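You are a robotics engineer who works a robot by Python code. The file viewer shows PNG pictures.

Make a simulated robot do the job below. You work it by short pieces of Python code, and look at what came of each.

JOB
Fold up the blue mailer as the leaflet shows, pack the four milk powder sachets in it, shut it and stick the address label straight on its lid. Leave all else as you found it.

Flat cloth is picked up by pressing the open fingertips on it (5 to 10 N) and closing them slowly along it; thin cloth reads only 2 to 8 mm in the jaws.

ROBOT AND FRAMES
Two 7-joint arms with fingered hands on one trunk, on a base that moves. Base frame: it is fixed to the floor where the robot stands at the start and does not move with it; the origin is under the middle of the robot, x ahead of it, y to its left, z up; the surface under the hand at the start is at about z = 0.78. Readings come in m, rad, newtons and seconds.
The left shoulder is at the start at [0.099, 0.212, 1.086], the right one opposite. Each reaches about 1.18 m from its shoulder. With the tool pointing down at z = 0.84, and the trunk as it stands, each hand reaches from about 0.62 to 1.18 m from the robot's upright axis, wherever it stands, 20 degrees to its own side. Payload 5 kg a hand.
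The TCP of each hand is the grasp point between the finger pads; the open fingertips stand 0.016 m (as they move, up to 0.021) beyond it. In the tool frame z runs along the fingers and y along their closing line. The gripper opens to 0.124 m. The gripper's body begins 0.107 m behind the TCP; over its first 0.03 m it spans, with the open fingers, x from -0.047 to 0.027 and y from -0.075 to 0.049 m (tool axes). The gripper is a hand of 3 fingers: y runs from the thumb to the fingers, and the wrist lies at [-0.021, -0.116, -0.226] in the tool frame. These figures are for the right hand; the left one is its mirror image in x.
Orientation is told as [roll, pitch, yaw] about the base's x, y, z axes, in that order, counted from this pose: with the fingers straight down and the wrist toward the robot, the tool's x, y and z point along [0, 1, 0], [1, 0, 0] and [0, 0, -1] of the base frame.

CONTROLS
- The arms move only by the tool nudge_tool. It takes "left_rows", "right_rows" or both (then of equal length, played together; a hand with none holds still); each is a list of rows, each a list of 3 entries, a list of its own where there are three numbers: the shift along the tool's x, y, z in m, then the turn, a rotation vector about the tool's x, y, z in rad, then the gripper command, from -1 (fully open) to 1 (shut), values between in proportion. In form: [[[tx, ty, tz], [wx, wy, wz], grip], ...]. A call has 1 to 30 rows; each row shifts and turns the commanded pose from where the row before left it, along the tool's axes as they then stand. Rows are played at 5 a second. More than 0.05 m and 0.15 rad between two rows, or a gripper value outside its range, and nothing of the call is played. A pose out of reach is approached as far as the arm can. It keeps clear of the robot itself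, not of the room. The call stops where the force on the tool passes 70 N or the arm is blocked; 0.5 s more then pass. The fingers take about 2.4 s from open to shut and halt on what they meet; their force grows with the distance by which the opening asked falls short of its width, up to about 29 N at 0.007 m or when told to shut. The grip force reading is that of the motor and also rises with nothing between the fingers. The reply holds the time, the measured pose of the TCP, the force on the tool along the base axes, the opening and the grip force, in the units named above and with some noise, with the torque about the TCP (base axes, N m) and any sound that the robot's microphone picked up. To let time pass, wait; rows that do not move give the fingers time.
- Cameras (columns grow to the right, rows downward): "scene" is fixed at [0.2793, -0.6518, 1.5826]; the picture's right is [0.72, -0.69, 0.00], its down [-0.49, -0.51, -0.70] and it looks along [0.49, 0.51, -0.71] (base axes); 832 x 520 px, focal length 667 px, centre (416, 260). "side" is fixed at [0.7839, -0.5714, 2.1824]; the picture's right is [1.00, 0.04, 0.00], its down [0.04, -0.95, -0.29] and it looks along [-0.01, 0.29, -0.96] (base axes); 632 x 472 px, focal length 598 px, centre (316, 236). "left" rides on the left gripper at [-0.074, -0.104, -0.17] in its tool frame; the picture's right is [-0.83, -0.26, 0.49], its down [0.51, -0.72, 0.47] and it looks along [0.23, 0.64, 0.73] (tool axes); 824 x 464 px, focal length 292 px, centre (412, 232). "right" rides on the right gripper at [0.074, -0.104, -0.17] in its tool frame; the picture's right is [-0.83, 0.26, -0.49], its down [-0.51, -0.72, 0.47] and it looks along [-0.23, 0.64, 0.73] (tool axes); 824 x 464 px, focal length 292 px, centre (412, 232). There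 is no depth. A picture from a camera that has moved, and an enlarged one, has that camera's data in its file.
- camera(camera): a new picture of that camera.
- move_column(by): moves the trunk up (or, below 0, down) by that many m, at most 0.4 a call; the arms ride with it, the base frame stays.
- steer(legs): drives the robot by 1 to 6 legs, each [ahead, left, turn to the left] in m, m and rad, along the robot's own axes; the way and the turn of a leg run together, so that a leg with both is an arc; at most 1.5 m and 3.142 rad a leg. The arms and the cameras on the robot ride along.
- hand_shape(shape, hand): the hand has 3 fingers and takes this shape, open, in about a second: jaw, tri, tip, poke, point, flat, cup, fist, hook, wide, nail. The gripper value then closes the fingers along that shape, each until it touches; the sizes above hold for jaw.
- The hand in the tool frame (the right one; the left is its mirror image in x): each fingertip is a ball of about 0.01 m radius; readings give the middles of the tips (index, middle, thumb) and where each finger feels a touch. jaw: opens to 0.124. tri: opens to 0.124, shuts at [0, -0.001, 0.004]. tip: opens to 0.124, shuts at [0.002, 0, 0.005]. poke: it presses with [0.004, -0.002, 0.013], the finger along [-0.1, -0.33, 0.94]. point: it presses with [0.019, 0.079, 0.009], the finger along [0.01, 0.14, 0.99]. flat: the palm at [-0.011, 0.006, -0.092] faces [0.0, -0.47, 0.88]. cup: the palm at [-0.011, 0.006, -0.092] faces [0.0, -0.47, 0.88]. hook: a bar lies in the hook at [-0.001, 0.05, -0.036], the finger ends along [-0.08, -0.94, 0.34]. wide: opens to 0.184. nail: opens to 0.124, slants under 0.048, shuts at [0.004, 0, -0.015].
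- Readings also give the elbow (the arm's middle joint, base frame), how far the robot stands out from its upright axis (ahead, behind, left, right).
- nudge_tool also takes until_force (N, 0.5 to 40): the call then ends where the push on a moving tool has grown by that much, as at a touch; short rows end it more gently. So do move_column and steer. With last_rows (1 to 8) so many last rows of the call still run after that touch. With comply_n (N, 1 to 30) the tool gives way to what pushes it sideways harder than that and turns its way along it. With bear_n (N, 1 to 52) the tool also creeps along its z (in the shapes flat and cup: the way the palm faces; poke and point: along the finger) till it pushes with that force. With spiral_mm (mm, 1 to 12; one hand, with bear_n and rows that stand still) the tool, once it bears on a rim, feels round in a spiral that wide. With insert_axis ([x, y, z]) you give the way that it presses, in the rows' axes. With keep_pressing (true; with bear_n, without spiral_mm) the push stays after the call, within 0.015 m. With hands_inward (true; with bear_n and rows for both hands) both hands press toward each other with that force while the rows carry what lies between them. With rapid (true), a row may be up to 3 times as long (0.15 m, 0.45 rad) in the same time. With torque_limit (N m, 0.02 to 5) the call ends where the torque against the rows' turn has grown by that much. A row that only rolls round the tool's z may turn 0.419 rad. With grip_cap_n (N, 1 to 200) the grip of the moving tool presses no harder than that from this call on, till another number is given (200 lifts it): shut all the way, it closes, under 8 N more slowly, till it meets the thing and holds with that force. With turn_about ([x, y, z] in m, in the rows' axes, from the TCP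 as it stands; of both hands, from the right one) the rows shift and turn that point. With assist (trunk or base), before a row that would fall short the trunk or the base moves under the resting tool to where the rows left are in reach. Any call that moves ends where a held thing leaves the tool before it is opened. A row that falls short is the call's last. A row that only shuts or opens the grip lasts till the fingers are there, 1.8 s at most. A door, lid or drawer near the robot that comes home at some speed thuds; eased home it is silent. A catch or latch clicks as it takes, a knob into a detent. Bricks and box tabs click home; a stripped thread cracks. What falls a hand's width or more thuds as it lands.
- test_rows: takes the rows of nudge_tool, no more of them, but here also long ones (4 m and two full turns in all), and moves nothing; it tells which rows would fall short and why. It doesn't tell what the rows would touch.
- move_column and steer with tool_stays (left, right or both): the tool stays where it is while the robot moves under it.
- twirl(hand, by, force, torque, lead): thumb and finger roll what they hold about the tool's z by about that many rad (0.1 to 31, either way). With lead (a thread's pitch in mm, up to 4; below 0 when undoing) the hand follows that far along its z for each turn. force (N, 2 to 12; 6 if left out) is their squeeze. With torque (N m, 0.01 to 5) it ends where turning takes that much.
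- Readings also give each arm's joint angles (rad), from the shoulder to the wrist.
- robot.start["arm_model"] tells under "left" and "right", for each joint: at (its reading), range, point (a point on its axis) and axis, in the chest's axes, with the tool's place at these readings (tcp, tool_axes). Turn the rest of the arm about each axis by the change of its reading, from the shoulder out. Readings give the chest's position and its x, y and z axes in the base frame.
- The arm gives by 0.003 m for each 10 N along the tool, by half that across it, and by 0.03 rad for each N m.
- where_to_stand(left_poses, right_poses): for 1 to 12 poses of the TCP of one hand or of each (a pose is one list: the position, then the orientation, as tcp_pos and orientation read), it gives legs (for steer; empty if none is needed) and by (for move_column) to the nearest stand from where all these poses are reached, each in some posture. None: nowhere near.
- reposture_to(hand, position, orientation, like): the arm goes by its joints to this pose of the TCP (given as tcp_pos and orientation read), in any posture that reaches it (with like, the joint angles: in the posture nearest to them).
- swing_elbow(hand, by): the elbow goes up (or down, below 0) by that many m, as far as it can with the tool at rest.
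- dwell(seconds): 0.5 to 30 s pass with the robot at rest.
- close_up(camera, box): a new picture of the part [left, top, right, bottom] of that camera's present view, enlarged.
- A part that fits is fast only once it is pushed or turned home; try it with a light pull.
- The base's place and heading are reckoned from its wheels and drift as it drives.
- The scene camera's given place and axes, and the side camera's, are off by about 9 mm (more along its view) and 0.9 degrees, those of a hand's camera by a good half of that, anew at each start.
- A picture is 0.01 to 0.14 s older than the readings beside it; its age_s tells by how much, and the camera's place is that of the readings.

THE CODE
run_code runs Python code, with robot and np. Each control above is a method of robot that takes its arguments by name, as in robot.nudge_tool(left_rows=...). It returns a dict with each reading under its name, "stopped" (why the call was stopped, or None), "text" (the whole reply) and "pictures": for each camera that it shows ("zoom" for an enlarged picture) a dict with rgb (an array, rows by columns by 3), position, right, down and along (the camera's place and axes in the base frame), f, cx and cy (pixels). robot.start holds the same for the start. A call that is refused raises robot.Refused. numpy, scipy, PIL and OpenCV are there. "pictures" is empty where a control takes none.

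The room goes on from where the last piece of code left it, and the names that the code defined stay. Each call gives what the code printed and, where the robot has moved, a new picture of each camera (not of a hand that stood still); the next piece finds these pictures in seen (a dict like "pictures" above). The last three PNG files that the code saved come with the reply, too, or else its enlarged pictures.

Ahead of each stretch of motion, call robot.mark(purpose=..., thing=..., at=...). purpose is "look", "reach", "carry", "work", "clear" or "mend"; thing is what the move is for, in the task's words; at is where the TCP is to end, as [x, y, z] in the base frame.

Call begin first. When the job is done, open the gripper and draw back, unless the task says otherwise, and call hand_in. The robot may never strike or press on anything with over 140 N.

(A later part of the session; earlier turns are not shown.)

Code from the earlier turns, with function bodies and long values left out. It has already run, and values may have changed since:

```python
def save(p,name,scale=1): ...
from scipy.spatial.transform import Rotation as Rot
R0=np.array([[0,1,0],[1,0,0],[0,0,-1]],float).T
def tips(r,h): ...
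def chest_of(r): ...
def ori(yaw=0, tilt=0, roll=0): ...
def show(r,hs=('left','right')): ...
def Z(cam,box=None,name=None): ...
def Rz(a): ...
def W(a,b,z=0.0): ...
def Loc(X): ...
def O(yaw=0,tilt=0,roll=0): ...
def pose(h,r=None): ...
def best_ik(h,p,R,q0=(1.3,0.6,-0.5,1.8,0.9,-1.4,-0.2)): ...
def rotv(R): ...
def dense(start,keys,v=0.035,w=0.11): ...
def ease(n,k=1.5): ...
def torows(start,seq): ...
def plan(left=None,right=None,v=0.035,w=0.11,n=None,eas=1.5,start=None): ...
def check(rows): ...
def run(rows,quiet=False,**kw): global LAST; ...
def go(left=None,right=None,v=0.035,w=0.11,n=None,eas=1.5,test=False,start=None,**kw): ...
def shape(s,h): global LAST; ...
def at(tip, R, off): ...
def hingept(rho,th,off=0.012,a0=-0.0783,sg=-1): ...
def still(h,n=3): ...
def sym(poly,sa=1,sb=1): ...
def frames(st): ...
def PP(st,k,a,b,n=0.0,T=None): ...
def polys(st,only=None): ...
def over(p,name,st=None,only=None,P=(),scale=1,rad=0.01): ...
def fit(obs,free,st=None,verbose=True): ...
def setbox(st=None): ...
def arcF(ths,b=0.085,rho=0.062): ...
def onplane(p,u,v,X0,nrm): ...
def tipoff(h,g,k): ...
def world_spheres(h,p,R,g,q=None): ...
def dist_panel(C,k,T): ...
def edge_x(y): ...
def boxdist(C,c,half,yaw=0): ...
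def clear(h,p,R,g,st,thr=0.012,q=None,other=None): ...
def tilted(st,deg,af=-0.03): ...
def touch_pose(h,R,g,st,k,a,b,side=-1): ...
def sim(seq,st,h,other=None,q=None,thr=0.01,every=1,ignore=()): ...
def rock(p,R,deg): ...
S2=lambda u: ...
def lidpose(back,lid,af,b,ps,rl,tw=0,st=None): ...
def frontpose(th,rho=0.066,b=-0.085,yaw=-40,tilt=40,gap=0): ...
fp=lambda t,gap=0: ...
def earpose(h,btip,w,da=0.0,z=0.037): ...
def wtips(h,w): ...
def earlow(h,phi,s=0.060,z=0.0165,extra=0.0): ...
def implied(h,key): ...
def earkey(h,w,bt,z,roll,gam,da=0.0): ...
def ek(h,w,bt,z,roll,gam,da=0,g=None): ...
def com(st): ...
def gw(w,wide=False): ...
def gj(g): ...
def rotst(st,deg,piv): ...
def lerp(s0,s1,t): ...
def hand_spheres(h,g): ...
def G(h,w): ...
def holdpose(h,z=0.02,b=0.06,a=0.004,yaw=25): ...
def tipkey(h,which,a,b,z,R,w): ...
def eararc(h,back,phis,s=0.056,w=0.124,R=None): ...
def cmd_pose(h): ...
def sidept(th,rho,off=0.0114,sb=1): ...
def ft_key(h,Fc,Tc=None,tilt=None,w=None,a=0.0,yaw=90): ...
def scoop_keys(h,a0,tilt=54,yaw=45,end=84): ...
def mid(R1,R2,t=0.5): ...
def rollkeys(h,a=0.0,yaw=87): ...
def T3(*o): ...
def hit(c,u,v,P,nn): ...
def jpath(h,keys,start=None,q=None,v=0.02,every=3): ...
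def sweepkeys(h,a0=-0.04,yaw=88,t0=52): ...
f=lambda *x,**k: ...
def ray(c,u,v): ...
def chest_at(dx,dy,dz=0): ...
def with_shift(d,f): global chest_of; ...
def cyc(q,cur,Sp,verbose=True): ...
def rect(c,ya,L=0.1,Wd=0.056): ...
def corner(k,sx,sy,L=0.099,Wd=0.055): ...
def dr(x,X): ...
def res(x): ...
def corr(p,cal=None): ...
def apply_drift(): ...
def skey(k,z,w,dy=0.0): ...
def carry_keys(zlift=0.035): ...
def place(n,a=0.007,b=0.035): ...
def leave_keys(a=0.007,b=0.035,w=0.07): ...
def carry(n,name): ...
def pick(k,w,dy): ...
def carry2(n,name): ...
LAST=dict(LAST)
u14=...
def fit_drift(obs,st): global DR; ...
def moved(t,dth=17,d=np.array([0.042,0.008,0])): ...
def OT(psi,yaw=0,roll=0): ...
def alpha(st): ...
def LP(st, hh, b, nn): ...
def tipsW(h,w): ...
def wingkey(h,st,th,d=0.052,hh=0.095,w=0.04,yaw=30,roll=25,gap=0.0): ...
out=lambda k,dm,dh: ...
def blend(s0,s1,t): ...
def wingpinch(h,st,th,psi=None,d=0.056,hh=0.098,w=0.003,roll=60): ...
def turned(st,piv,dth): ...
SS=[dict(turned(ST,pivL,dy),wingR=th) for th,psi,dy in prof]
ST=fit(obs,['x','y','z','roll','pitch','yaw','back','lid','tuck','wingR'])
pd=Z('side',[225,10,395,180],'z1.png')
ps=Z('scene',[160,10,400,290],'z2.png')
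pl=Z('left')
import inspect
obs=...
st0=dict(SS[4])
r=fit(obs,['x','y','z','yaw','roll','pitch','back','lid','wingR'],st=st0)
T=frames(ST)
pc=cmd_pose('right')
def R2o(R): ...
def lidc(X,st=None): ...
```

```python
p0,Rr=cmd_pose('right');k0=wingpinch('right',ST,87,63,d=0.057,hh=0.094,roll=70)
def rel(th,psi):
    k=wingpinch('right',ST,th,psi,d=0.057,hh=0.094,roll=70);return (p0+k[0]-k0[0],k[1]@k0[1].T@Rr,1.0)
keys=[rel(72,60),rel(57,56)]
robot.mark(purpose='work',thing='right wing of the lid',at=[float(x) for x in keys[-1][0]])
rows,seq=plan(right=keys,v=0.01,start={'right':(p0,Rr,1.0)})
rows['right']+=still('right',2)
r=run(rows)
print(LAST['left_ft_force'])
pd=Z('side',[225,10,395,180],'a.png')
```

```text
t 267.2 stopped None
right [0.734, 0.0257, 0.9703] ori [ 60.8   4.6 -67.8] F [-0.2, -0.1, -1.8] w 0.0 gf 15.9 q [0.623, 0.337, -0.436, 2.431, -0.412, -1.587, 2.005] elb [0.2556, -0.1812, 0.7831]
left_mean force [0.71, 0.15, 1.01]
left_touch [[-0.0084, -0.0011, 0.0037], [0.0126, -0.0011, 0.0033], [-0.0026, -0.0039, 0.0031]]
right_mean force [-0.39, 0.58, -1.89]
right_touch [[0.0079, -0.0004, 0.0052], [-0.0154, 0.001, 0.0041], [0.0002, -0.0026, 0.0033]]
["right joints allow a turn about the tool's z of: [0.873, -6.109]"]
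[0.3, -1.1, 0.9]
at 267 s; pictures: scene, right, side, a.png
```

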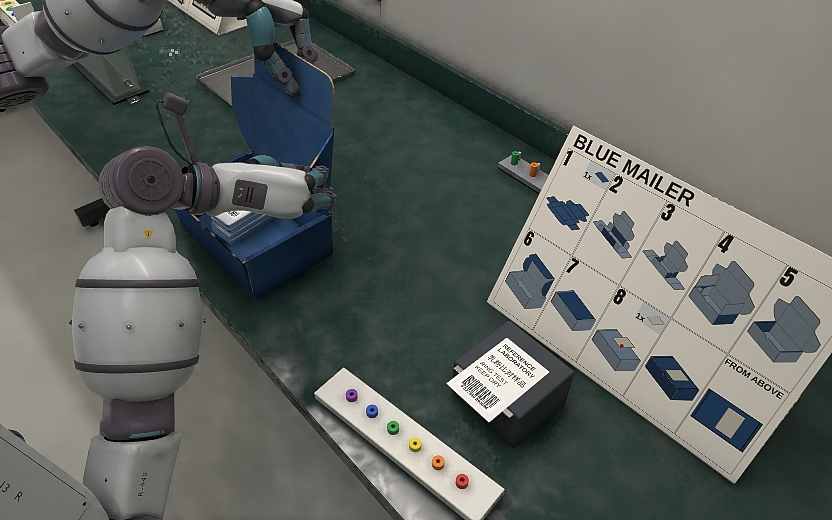

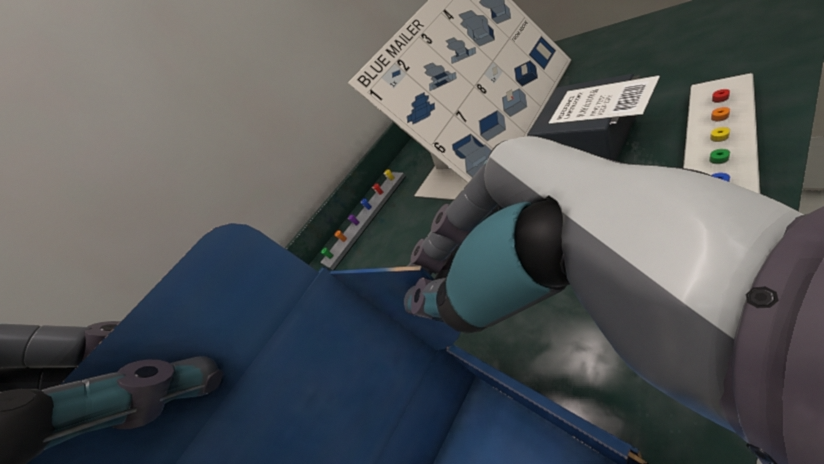

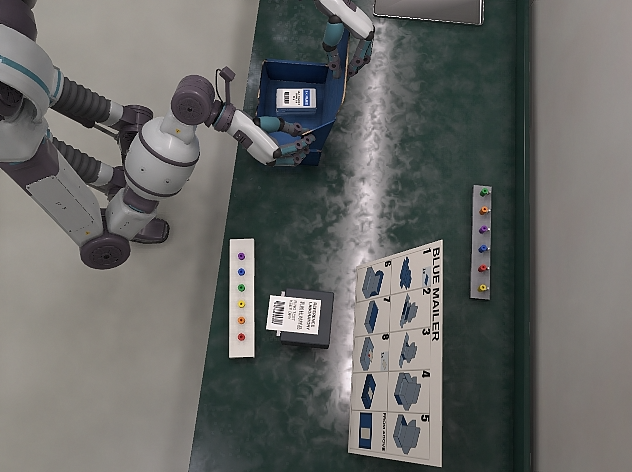

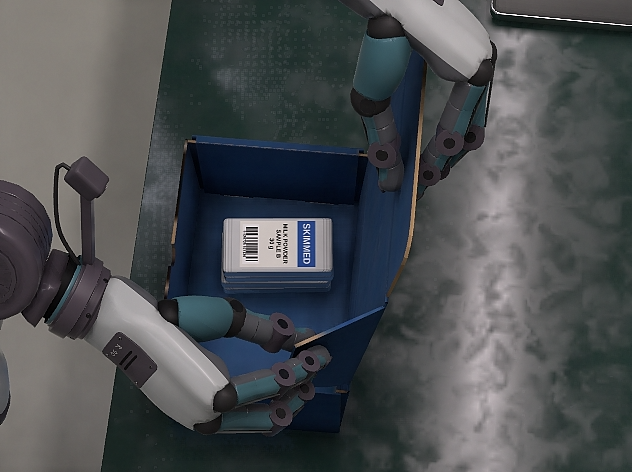

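```python
ps=Z('scene',[160,10,400,310],'b.png');pr=Z('right');save(pr,'c.png') if False else None
over(pr,'c.png',st=dict(ST,wingR=60),scale=1.4)
```

```text
at 267 s; pictures: b.png, c.png
```

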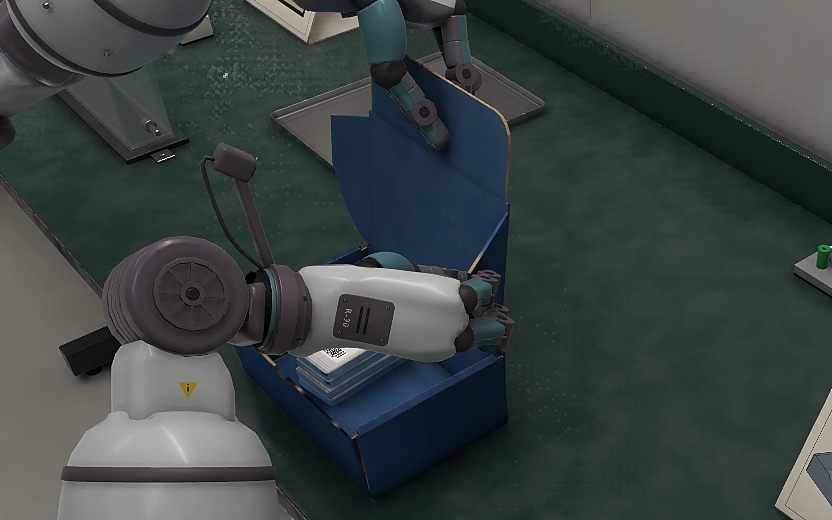

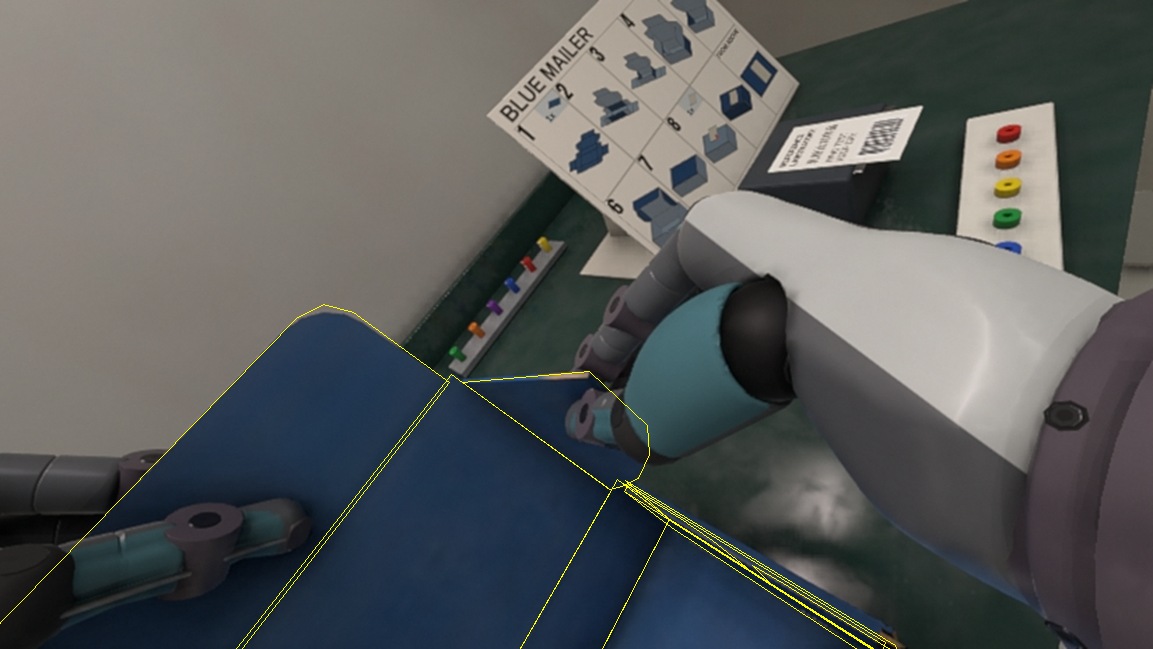

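```python
obs=[(pd,186,141,'front',(-0.158,0.118,0)),(pd,295,345,'wingR',(0.2756,-0.1815,0)),(pd,386,303,'lid',(0.306,-0.107,0)),(pd,339,433,'base',(0.0795,-0.1195,-0.001)),
(ps,332,116,'wingL',(0.2756,0.1815,0)),(ps,355,439,'front',(-0.158,-0.118,0)),(ps,508,424,'base',(0.0795,-0.1195,-0.001)),(ps,508,204,'lid',(0.306,-0.107,0)),(ps,375,499,'base',(-0.0795,-0.1195,-0.001)),
(pr,589*u14,376*u14,'wingR',(0.2756,-0.1815,0)),(pr,455*u14,380*u14,'lid',(0.306,-0.107,0))]
s=fit(obs,['x','y','z','yaw','roll','pitch','back','lid','wingR'],st=dict(ST,wingR=60));ST.update(s);setbox(ST)
print(alpha(ST))
al=alpha(ST)
# right: open, draw back along the fingers, rise to above the tuck flap
pR,RR=pose('right');pL,RL=pose('left')
RtR=OT(al+2,0,30)
kR=[(pR,RR,G('right',0.03)),(pR-RR[:,2]*0.04+[0,0,0.01],RR,G('right',0.05)),
    (W(-0.02,-0.17,0.30),mid(RR,RtR,0.5),G('right',0.05)),
    (PP(ST,'tuck',0.41,-0.10),RtR,G('right',0.05))]
for k in kR: print(Loc(k[0]).round(3))
rows,seq=plan(right=kR)
q=sim(seq,ST,'right')
jpath('right',kR)
for th,psi in[(0,0),(45,48),(89,72)]:
    k=wingpinch('left',ST,th,psi,roll=70);print(Loc(k[0]).round(3),R2o(k[1]))
```

```text
{'x': 0.6882, 'y': 0.1619, 'z': 0.7837, 'yaw': -1.0, 'roll': -0.7, 'pitch': 1.0, 'back': 82.9, 'lid': -0.7, 'wingR': 65.1}
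res mm [0.4 0.2 1.3 2.1 1.5 2.  3.2 2.7 3.7 0.6 2.6]
-7.7888333519243815
[ 0.048 -0.135  0.19 ]
[ 0.017 -0.151  0.22 ]
[-0.02 -0.17  0.3 ]
[ 0.128 -0.096  0.331]
right 0 [0.734 0.026 0.97 ]  {'thbT-wingR': 2, 'midT-wingR': 5, 'idxT-wingR': 6, 'thb-wingR': 10}
right 3 [0.698 0.009 1.007] ikerr 0.027 0.021 {}
right 4 [0.688 0.004 1.023] ikerr 0.044 0.026 {}
right 5 [ 0.68  -0.     1.038] ikerr 0.055 0.044 {}
right 6 [ 0.674 -0.003  1.051] ikerr 0.056 0.072 {}
right 7 [ 0.669 -0.006  1.063] ikerr 0.051 0.087 {}
right 8 [ 0.666 -0.007  1.073] ikerr 0.043 0.085 {}
right 9 [ 0.665 -0.008  1.081] ikerr 0.032 0.071 {}
right 10 [ 0.671 -0.005  1.088] ikerr 0.018 0.041 {}
right end q [ 1.26  0.28 -0.14  1.99  0.75 -1.94  0.81] elbow [ 0.51 -0.16  0.93]
0 [ 0.048 -0.135  0.19 ] [ 0.62  0.34 -0.44  2.43 -0.41 -1.59  2.01] [ 0.25 -0.18  0.78] 0.0 0.0
3 [ 0.023 -0.148  0.213] [ 0.61  0.32 -0.4   2.49 -0.41 -1.63  1.95] [ 0.25 -0.18  0.78] 0.0092 0.008
6 [-0.005 -0.162  0.257] [ 0.69  0.11 -0.09  2.49 -0.08 -1.68  1.38] [ 0.29 -0.09  0.77] 0.0533 0.045
9 [-0.02  -0.17   0.296] [ 0.88  0.07  0.15  2.49  0.3  -1.99  1.  ] [ 0.38 -0.08  0.81] 0.0397 0.082
12 [-0.007 -0.163  0.313] [ 0.93  0.3   0.08  2.49  0.58 -1.99  1.11] [ 0.39 -0.18  0.84] 0.006 0.014
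15 [ 0.043 -0.139  0.326] [ 1.08  0.32 -0.01  2.31  0.7  -1.98  1.01] [ 0.44 -0.19  0.88] 0.0 0.0
18 [ 0.116 -0.102  0.331] [ 1.24  0.3  -0.13  2.04  0.75 -1.94  0.84] [ 0.5  -0.17  0.92] 0.0 0.0
19 [ 0.128 -0.096  0.331] [ 1.26  0.29 -0.15  1.99  0.76 -1.93  0.82] [ 0.51 -0.17  0.93] 0.0 0.0
max step 0.23
[0.105 0.171 0.178] [-70.7   8.8  -1.1]
[0.063 0.153 0.185] [-63.9   6.4  47.3]
[0.046 0.113 0.188] [-61.8   3.4  71.2]
at 267 s; pictures: none, as the robot has not moved
```

```python
al=alpha(ST);Rl=frames(ST)['lid'][0];up=Rl[:,0]
RtR=OT(al+2,0,35)
def tk(h,hh,b,R,w): return (LP(ST,hh,b,0)-R@[0,0,0.004],R,G(h,w) if w>0.004 else 1.0)
kR=[(pR,RR,G('right',0.04)),(pR+up*0.05+[0,-0.008,0],mid(RR,RtR,0.1),G('right',0.06)),
    (W(0.075,-0.15,0.295),mid(RR,RtR,0.6),G('right',0.06)),
    tk('right',0.232,-0.10,RtR,0.06),tk('right',0.197,-0.035,RtR,0.06)]
kL=[(pL,RL,G('left',0.05)),tk('left',0.205,0.04,OT(al,0,-36),0.07),tk('left',0.195,0.135,OT(al,0,-55),0.075),tk('left',0.125,0.175,OT(al,0,-67),0.075),wingpinch('left',ST,0,0,w=0.075,roll=70)]
rows,seq=plan(left=kL,right=kR,v=0.025)
print(len(rows['left']))
qr=sim(seq,ST,'right');ql=sim(seq,ST,'left')
# the later strokes, for reach
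kw=[wingpinch('left',ST,th,psi,roll=70) for th,psi in[(10,20),(25,33),(45,48),(66,61),(89,72)]]
jpath('left',kw,start=kL[-1],q=ql)
def tuckpinch(h,st,th,psi,r=0.05,b=-0.035,roll=35,w=0.003):
    s=dict(st,tuck=th);R=OT(alpha(st)+psi,0,roll if h=='right' else -roll)
    return (PP(s,'tuck',0.306+r,b)-R@[0,0,0.004],R,G(h,w) if w>0.004 else 1.0)
kt=[tuckpinch('right',ST,th,psi) for th,psi in[(10,20),(25,35),(45,50),(66,62),(89,74)]]
jpath('right',kt,start=kR[-1],q=qr)
```

```text
19
right 0 [0.734 0.026 0.97 ]  {'thbT-wingR': 3, 'midT-wingR': 6, 'idxT-wingR': 6}
right end q [ 1.23  0.47 -0.41  2.03  0.87 -1.62  1.06] elbow [ 0.48 -0.24  0.93]
left 0 [0.807 0.152 1.037]  {'thbT-tuck': 2, 'idxT-tuck': 5, 'midT-tuck': 6, 'thb-tuck': 7}
left 1 [0.807 0.152 1.037]  {'thbT-tuck': 10}
left end q [ 0.78  0.68 -0.2   1.88  1.47 -0.94  0.81] elbow [0.3  0.68 0.88]
0 [0.104 0.171 0.178] [ 0.76  0.69 -0.2   1.91  1.42 -0.92  0.87] [0.29 0.68 0.88] 0.0 0.0
3 [0.095 0.17  0.18 ] [ 0.65  0.62 -0.13  2.11  0.95 -0.92  1.26] [0.25 0.66 0.85] 0.0 0.0
6 [0.076 0.164 0.183] [ 0.56  0.43 -0.1   2.29  0.43 -1.1   1.54] [0.22 0.58 0.8 ] 0.0 0.0
9 [0.058 0.147 0.186] [ 0.53  0.22 -0.21  2.4  -0.1  -1.3   1.68] [0.21 0.48 0.77] 0.0 0.0
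12 [0.047 0.119 0.188] [ 0.53  0.02 -0.39  2.39 -0.61 -1.43  1.78] [0.21 0.38 0.76] 0.0 0.0
13 [0.046 0.113 0.188] [ 0.53 -0.   -0.41  2.37 -0.68 -1.45  1.8 ] [0.21 0.37 0.76] 0.0 0.0
max step 0.18
0 [ 0.119 -0.034  0.281] [ 1.21  0.47 -0.4   2.05  0.84 -1.59  1.05] [ 0.47 -0.24  0.93] 0.0 0.0
3 [ 0.109 -0.034  0.281] [ 1.07  0.52 -0.4   2.21  0.64 -1.35  0.98] [ 0.42 -0.26  0.9 ] 0.0 0.0
6 [ 0.09  -0.034  0.276] [ 0.87  0.54 -0.38  2.32  0.39 -1.03  0.89] [ 0.35 -0.27  0.86] 0.0 0.0
9 [ 0.069 -0.034  0.259] [ 0.64  0.51 -0.36  2.34  0.12 -0.62  0.8 ] [ 0.26 -0.26  0.82] 0.0 0.0
12 [ 0.06  -0.034  0.238] [ 0.5   0.44 -0.32  2.27 -0.04 -0.25  0.71] [ 0.2  -0.23  0.79] 0.0 0.0
max step 0.16
at 267 s; pictures: none, as the robot has not moved
```

```python
robot.mark(purpose='reach',thing='left wing and tuck flap of the lid',at=[float(x) for x in kL[-1][0]])
# the fingers open first, then the hands travel
for h in('left','right'):
    rows[h]=[[[0,0,0],[0,0,0],G(h,0.03)]]*2+[[r_[0],r_[1],min(r_[2],G(h,0.03))] for r_ in rows[h]]
r=run(rows)
pd=Z('side',[225,10,395,180],'a.png');ps=Z('scene',[160,10,400,310],'b.png')
```

```text
t 273.1 stopped None
left [0.7973, 0.3329, 0.9603] ori [-70.4   9.1  -1.2] F [0.0, 0.5, -0.3] w 0.0733 gf 0.1 q [0.794, 0.702, -0.223, 1.88, 1.48, -0.935, 0.82] elb [0.2983, 0.6863, 0.8915]
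right [0.8091, 0.1278, 1.0599] ori [35.2  6.  -0.9] F [0.8, 0.1, -0.4] w 0.0575 gf 0.0 q [1.232, 0.473, -0.415, 2.023, 0.88, -1.609, 1.068] elb [0.4804, -0.2425, 0.9387]
["left joints allow a turn about the tool's z of: [3.316, -2.618]", "right joints allow a turn about the tool's z of: [1.92, -3.84]"]
at 273 s; pictures: scene, right, left, side, a.png, b.png
```

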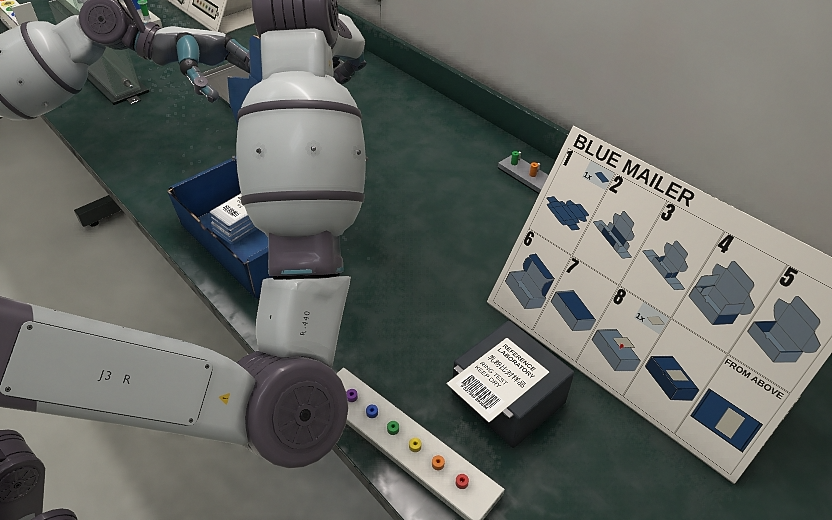

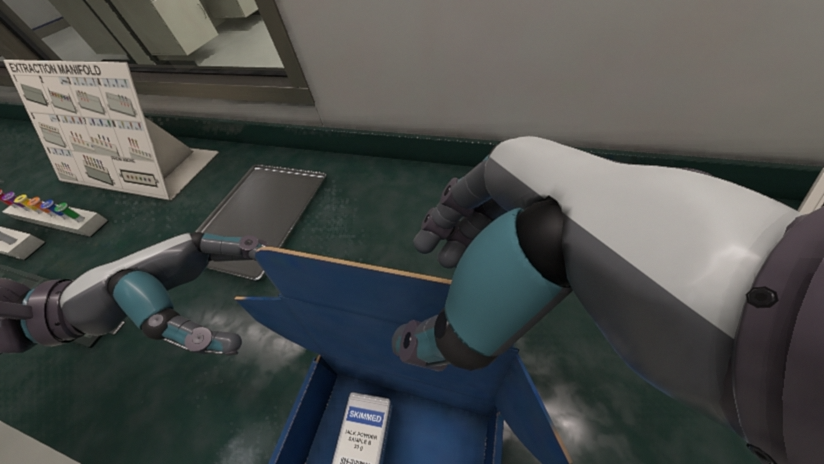

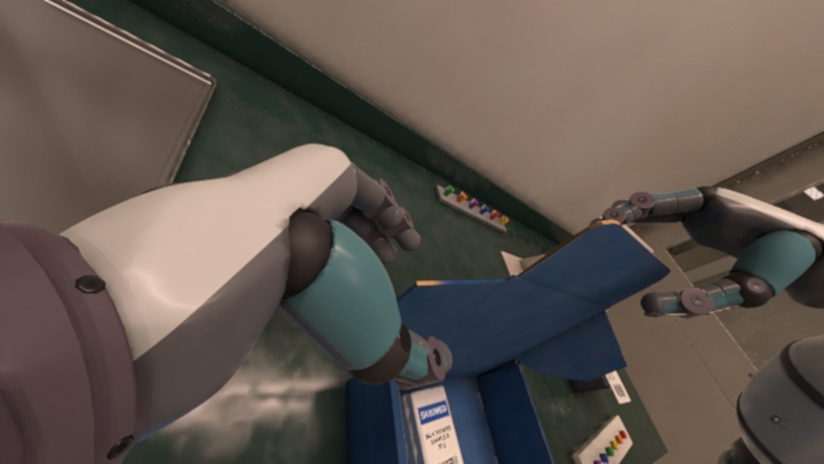

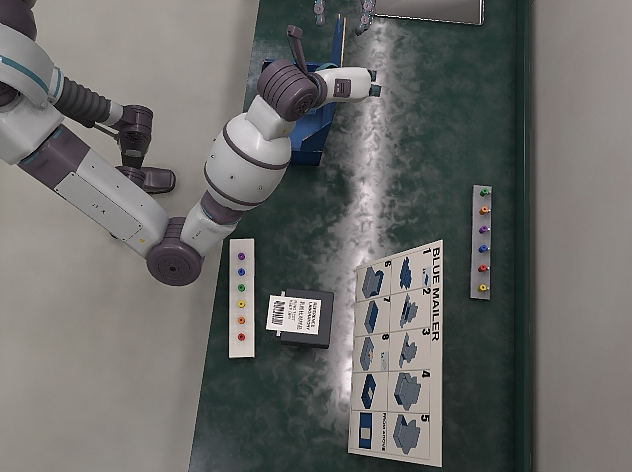

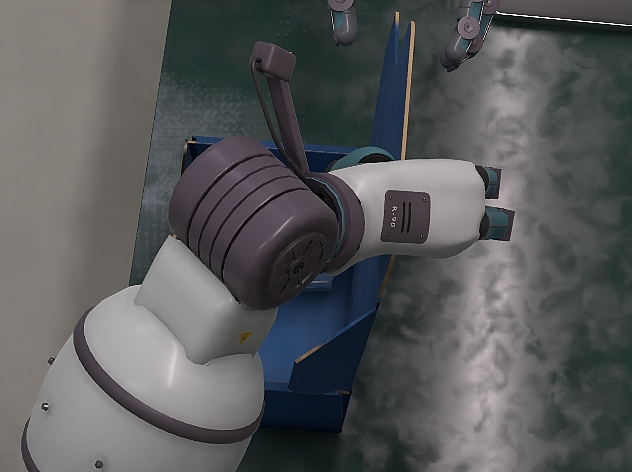

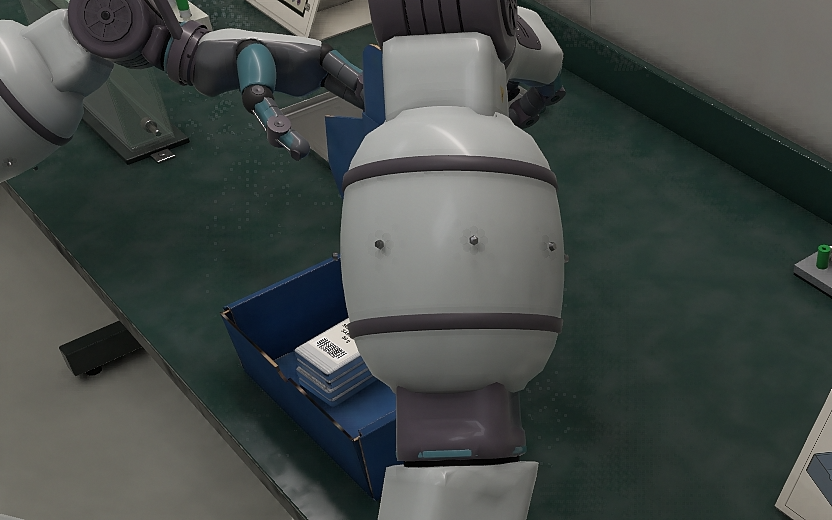

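```python
pr=Z('right');pl=Z('left')
obs=[(pd,186,141,'front',(-0.158,0.118,0)),(pd,296,360,'wingR',(0.2756,-0.1815,0)),(pd,378,305,'lid',(0.306,-0.107,0)),(pd,340,433,'base',(0.0795,-0.1195,-0.001)),(pd,397,12,'wingL',(0.2756,0.1815,0)),
(ps,326,117,'wingL',(0.2756,0.1815,0)),(ps,357,439,'front',(-0.158,-0.118,0)),(ps,376,499,'base',(-0.0795,-0.1195,-0.001)),(ps,224,314,'front',(-0.158,0.118,0)),
(pr,236,298,'wingL',(0.2756,0.1815,0)),(pl,626,366,'wingR',(0.2756,-0.1815,0)),(pl,415,282,'wingL',(0.2756,0.1815,0))]
s=fit(obs,['x','y','z','yaw','back','lid','wingR'],st=dict(ST,wingR=57,roll=0,pitch=0));print(alpha(s))
over(pd,'a.png',st=s);over(pr,'b.png',st=s,scale=1.4);over(pl,'c.png',st=s,scale=1.4)
for h in('left','right'): print(h,[lidc(t,s) for t in tips(LAST,h)])
```

```text
{'x': 0.6916, 'y': 0.1639, 'z': 0.7818, 'yaw': -0.7, 'back': 83.9, 'lid': -0.0, 'wingR': 55.1}
res mm [1.3 0.7 2.8 5.6 0.5 0.2 0.6 1.9 1.6 1.7 1.2 3.1]
-6.1183389037109635
left [array([ 0.1033,  0.1621, -0.0534]), array([ 0.0813,  0.1707, -0.0521]), array([0.1007, 0.1681, 0.0407])]
right [array([ 0.2016, -0.0241, -0.0503]), array([ 0.1868, -0.0451, -0.0496]), array([ 0.1976, -0.0329,  0.0305])]
at 273 s; pictures: a.png, b.png, c.png
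```

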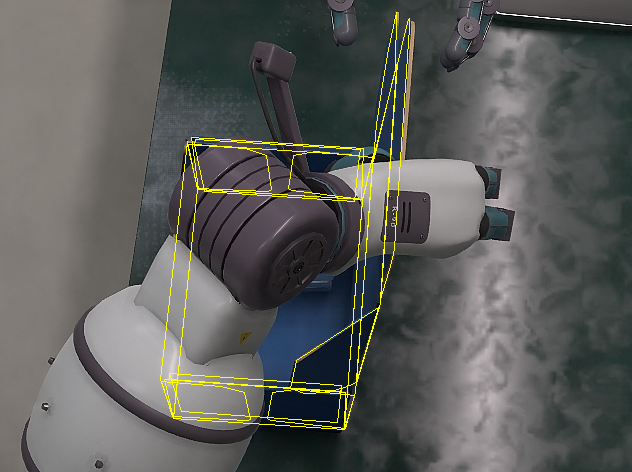

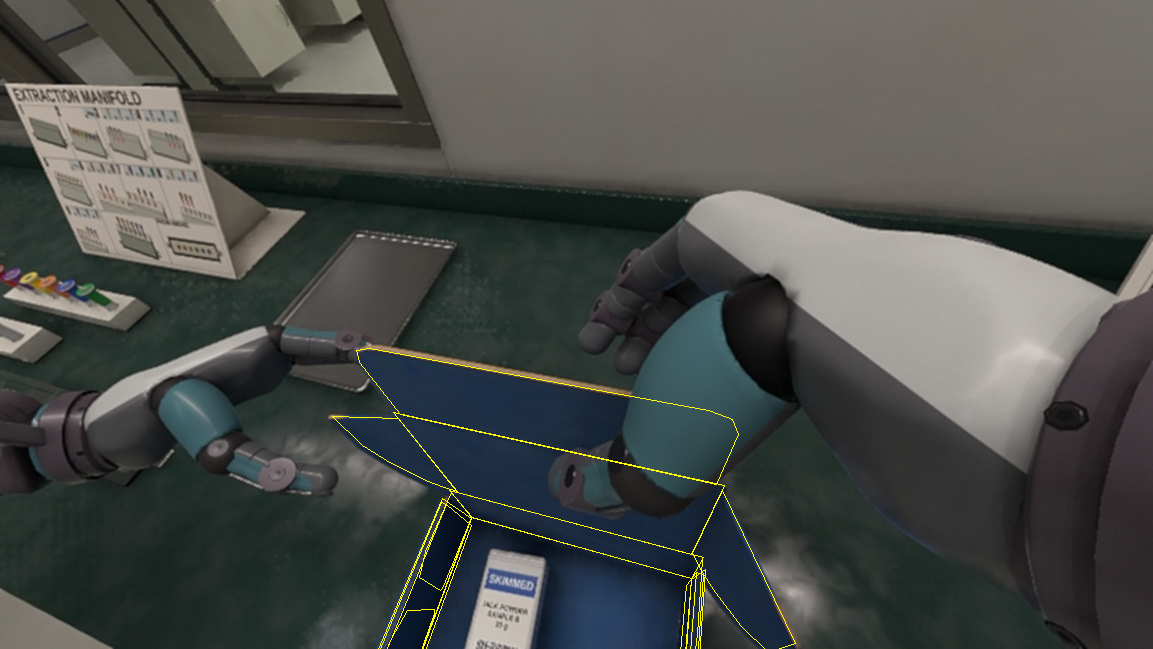

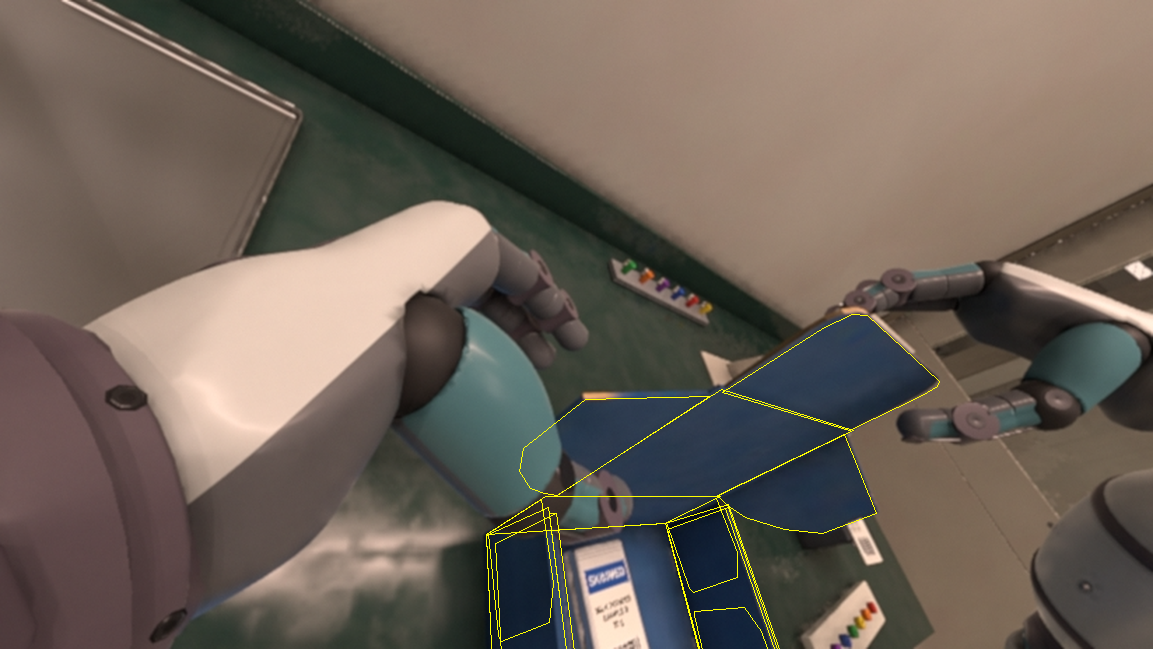

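```python
ST.update(s);setbox(ST);al=alpha(ST)
RtR=OT(al+1,0,35)
kR=[tk('right',0.197,-0.035,RtR,0.025),tk('right',0.197,-0.035,RtR,0.003)]
kR[0]=(kR[0][0]+[0.0015,0,0],)+kR[0][1:];kR[1]=(kR[1][0]+[0.0015,0,0],)+kR[1][1:]
kL=[wingpinch('left',ST,1,1,w=0.02,roll=70)]
rows,seq=plan(left=kL,right=kR,v=0.01,n=5)
rows['right']+=[[[0,0,0],[0,0,0],1.0]]*2;rows['left']+=[[[0,0,0],[0,0,0],kL[-1][2]]]*2
robot.mark(purpose='reach',thing='tuck flap and left wing of the lid',at=[float(x) for x in kR[-1][0]])
r=run(rows,grip_cap_n=200)
k=wingpinch('left',ST,1,1,roll=70)
r=run({'left':[[[0,0,0],[0,0,0],1.0]]*2},grip_cap_n=16)
for h in('left','right'): print(h,[lidc(t) for t in tips(LAST,h)],LAST[h+'_ft_force'])
pd=Z('side',[225,0,395,170],'a.png')
```

```text
t 275.0 stopped None
left [0.7903, 0.3304, 0.9602] ori [-69.9   6.1   0.6] F [0.6, 0.6, -0.1] w 0.0229 gf 7.7 q [0.754, 0.703, -0.206, 1.925, 1.436, -0.887, 0.822] elb [0.2852, 0.6899, 0.8839]
right [0.8011, 0.1254, 1.0626] ori [35.2  5.3 -0.8] F [0.5, 0.0, 0.6] w 0.0003 gf 0.1 q [1.22, 0.482, -0.408, 2.047, 0.88, -1.607, 1.073] elb [0.4757, -0.245, 0.9377]
left_mean force [-0.4, -0.1, -0.06]
right_mean force [-0.04, 0.11, -0.32]
right_touch [[0.0091, -0.0018, 0.0048], None, [0.0, -0.0048, 0.0037]]
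["left joints allow a turn about the tool's z of: [3.316, -2.443]", "right joints allow a turn about the tool's z of: [1.92, -3.84]"]
t 276.5 stopped None
left [0.7903, 0.33, 0.9602] ori [-69.9   6.1   0.6] F [0.9, -1.3, -0.3] w 0.0002 gf 15.9 q [0.754, 0.703, -0.206, 1.925, 1.436, -0.887, 0.822] elb [0.2852, 0.6899, 0.8839]
left_mean force [0.07, 0.02, 0.28]
left_touch [[-0.0083, 0.001, 0.0055], [0.0164, 0.0013, 0.0039], [0.0002, -0.0021, 0.0048]]
right_mean force [0.08, 0.11, -0.19]
right_touch [[0.0081, -0.0019, 0.0053], [-0.0158, -0.0022, 0.0037], [-0.0002, -0.0044, 0.0031]]
["left joints allow a turn about the tool's z of: [3.316, -2.443]"]
left [array([ 0.1047,  0.1607, -0.0076]), array([ 0.0813,  0.1695, -0.0077]), array([0.0971, 0.1643, 0.0108])] [0.9, -1.3, -0.3]
right [array([ 0.202 , -0.0272, -0.0066]), array([ 0.1896, -0.047 , -0.0074]), array([ 0.1992, -0.0348,  0.0102])] [-0.1, 0.6, 0.0]
at 277 s; pictures: scene, right, left, side, a.png
```

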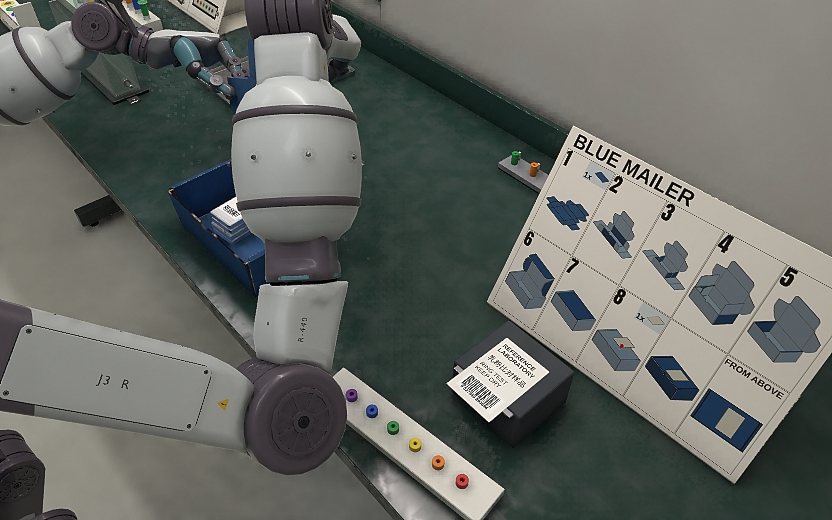

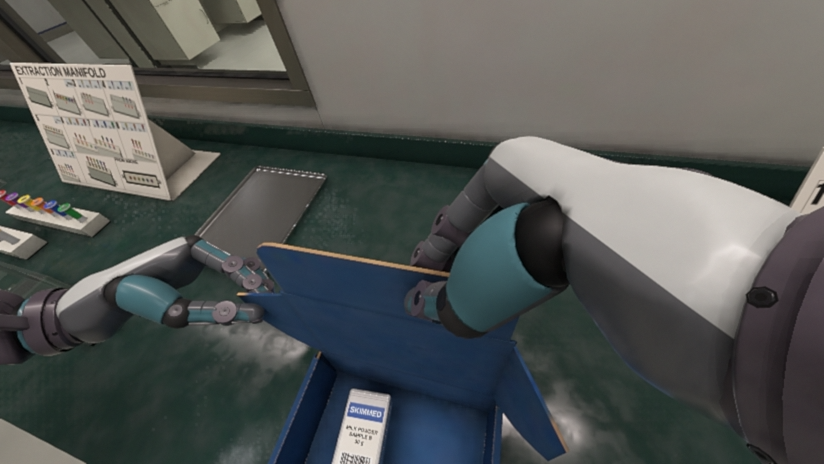

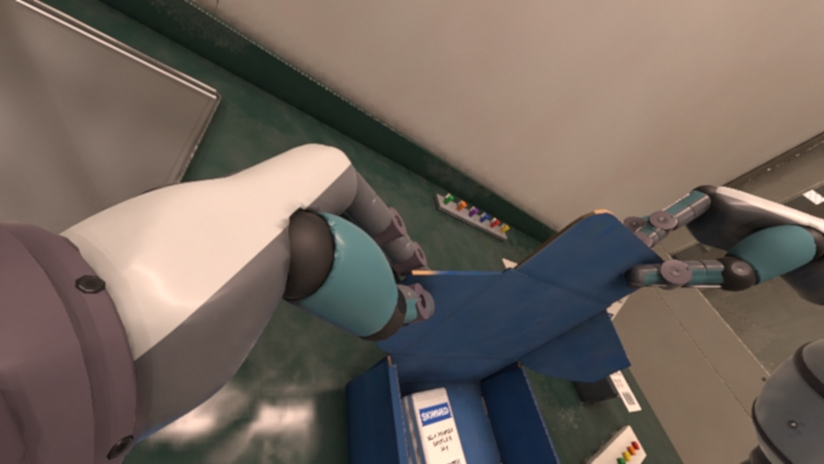

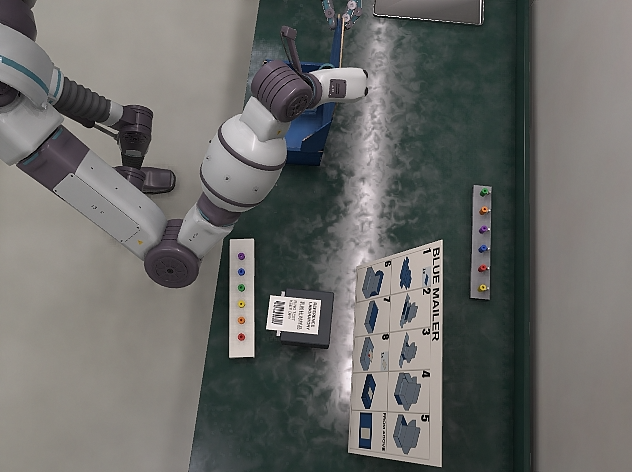

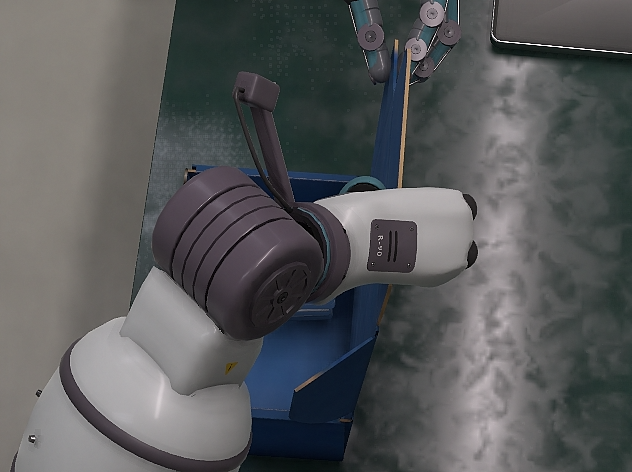

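```python
kw=[wingpinch('left',ST,th,psi,roll=70) for th,psi in[(10,20),(25,33),(45,48),(66,61),(89,72)]]
pR,RR=pose('right')
rows,seq=plan(left=kw[:3],right=[(pR+[0,0,-0.0015],RR,1.0)],v=0.008,start={'left':wingpinch('left',ST,1,1,roll=70)})
robot.mark(purpose='work',thing='left wing of the lid',at=[float(x) for x in kw[-1][0]])
r=run(rows)
pd=Z('side',[225,0,395,170],'a.png')
```

```text
t 279.0 stopped None
left [0.7473, 0.3171, 0.9643] ori [-65.4   3.9  48. ] F [-1.3, 5.6, 0.6] w 0.0002 gf 15.9 q [0.496, 0.284, -0.169, 2.393, 0.016, -1.18, 1.653] elb [0.196, 0.5133, 0.7673]
right [0.8006, 0.1236, 1.0628] ori [35.1  5.1 -0.8] F [1.7, -5.4, 1.4] w 0.0 gf 28.9 q [1.222, 0.485, -0.405, 2.047, 0.881, -1.607, 1.068] elb [0.4733, -0.25, 0.9349]
left_touch [[-0.0074, 0.0013, 0.0028], [0.0162, 0.0032, 0.0029], [0.0004, -0.0013, 0.0045]]
right_touch [[0.0082, -0.0024, 0.0034], [-0.0149, -0.0009, 0.0042], [-0.0001, -0.0054, 0.0039]]
["left joints allow a turn about the tool's z of: [5.76, -1.047]", "right joints allow a turn about the tool's z of: [1.92, -3.84]"]
at 279 s; pictures: scene, left, side, a.png
```

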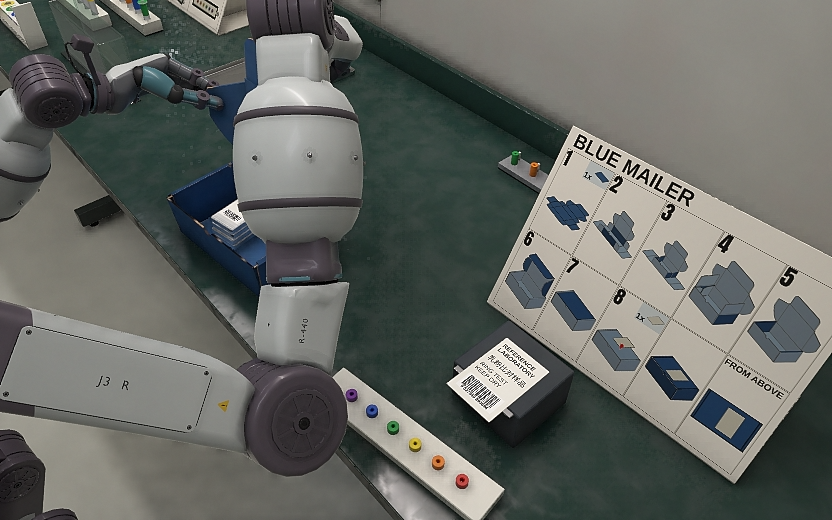

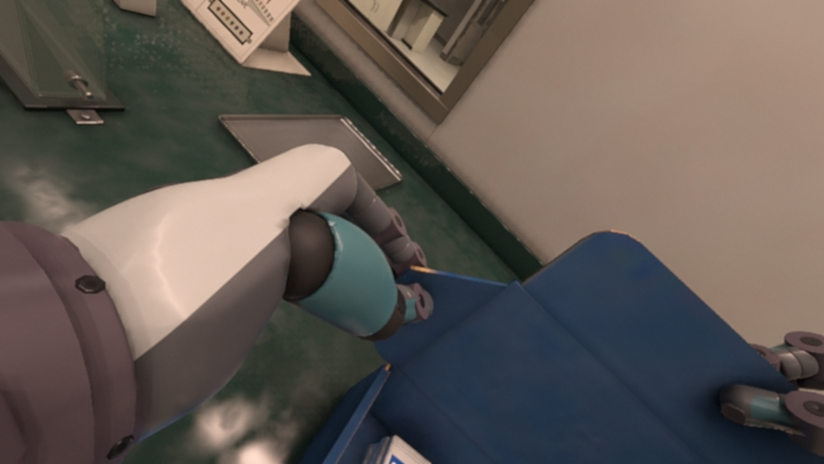

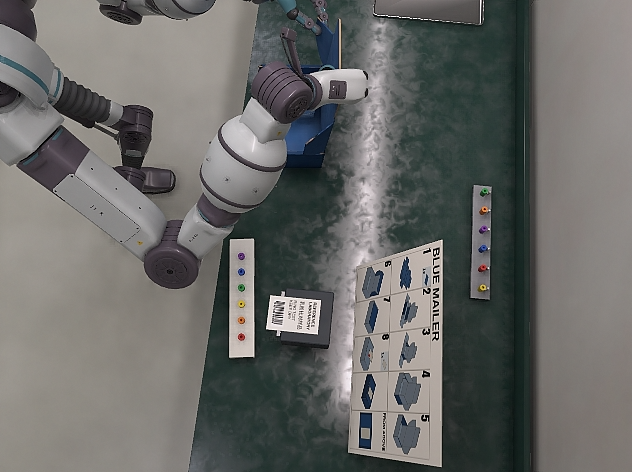

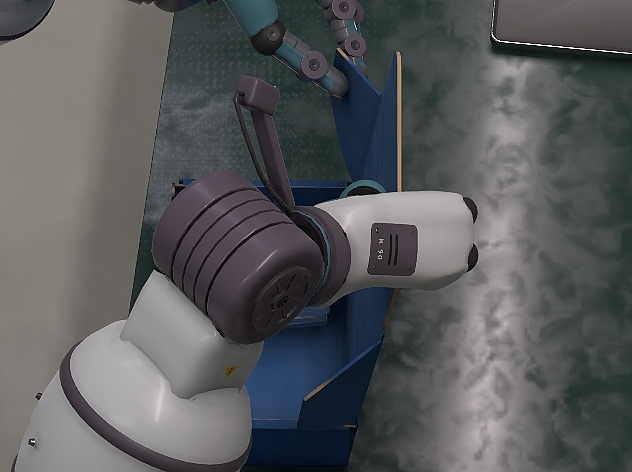

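```python
rows,seq=plan(left=kw[3:],v=0.008,start={'left':kw[2]})
r=run(rows)
pd=Z('side',[225,0,395,170],'a.png');ps=Z('scene',[140,10,380,310],'b.png');pl=Z('left');pr=Z('right','' or None,'c.png')
```

```text
t 281.0 stopped None
left [0.7295, 0.2774, 0.9673] ori [-64.3   1.7  72.4] F [-1.4, 4.4, 0.2] w 0.0002 gf 15.5 q [0.592, 0.185, -0.543, 2.377, -0.691, -1.538, 2.009] elb [0.2362, 0.4552, 0.7659]
left_touch [[-0.0087, 0.0021, 0.0056], [0.0143, 0.0001, 0.0047], [-0.0004, -0.0021, 0.0021]]
right_touch [[0.0081, -0.0021, 0.0052], [-0.016, -0.0026, 0.004], [0.0006, -0.0055, 0.0027]]
["left joints allow a turn about the tool's z of: [3.491, -1.222]"]
at 281 s; pictures: scene, left, side, a.png, b.png, c.png
```

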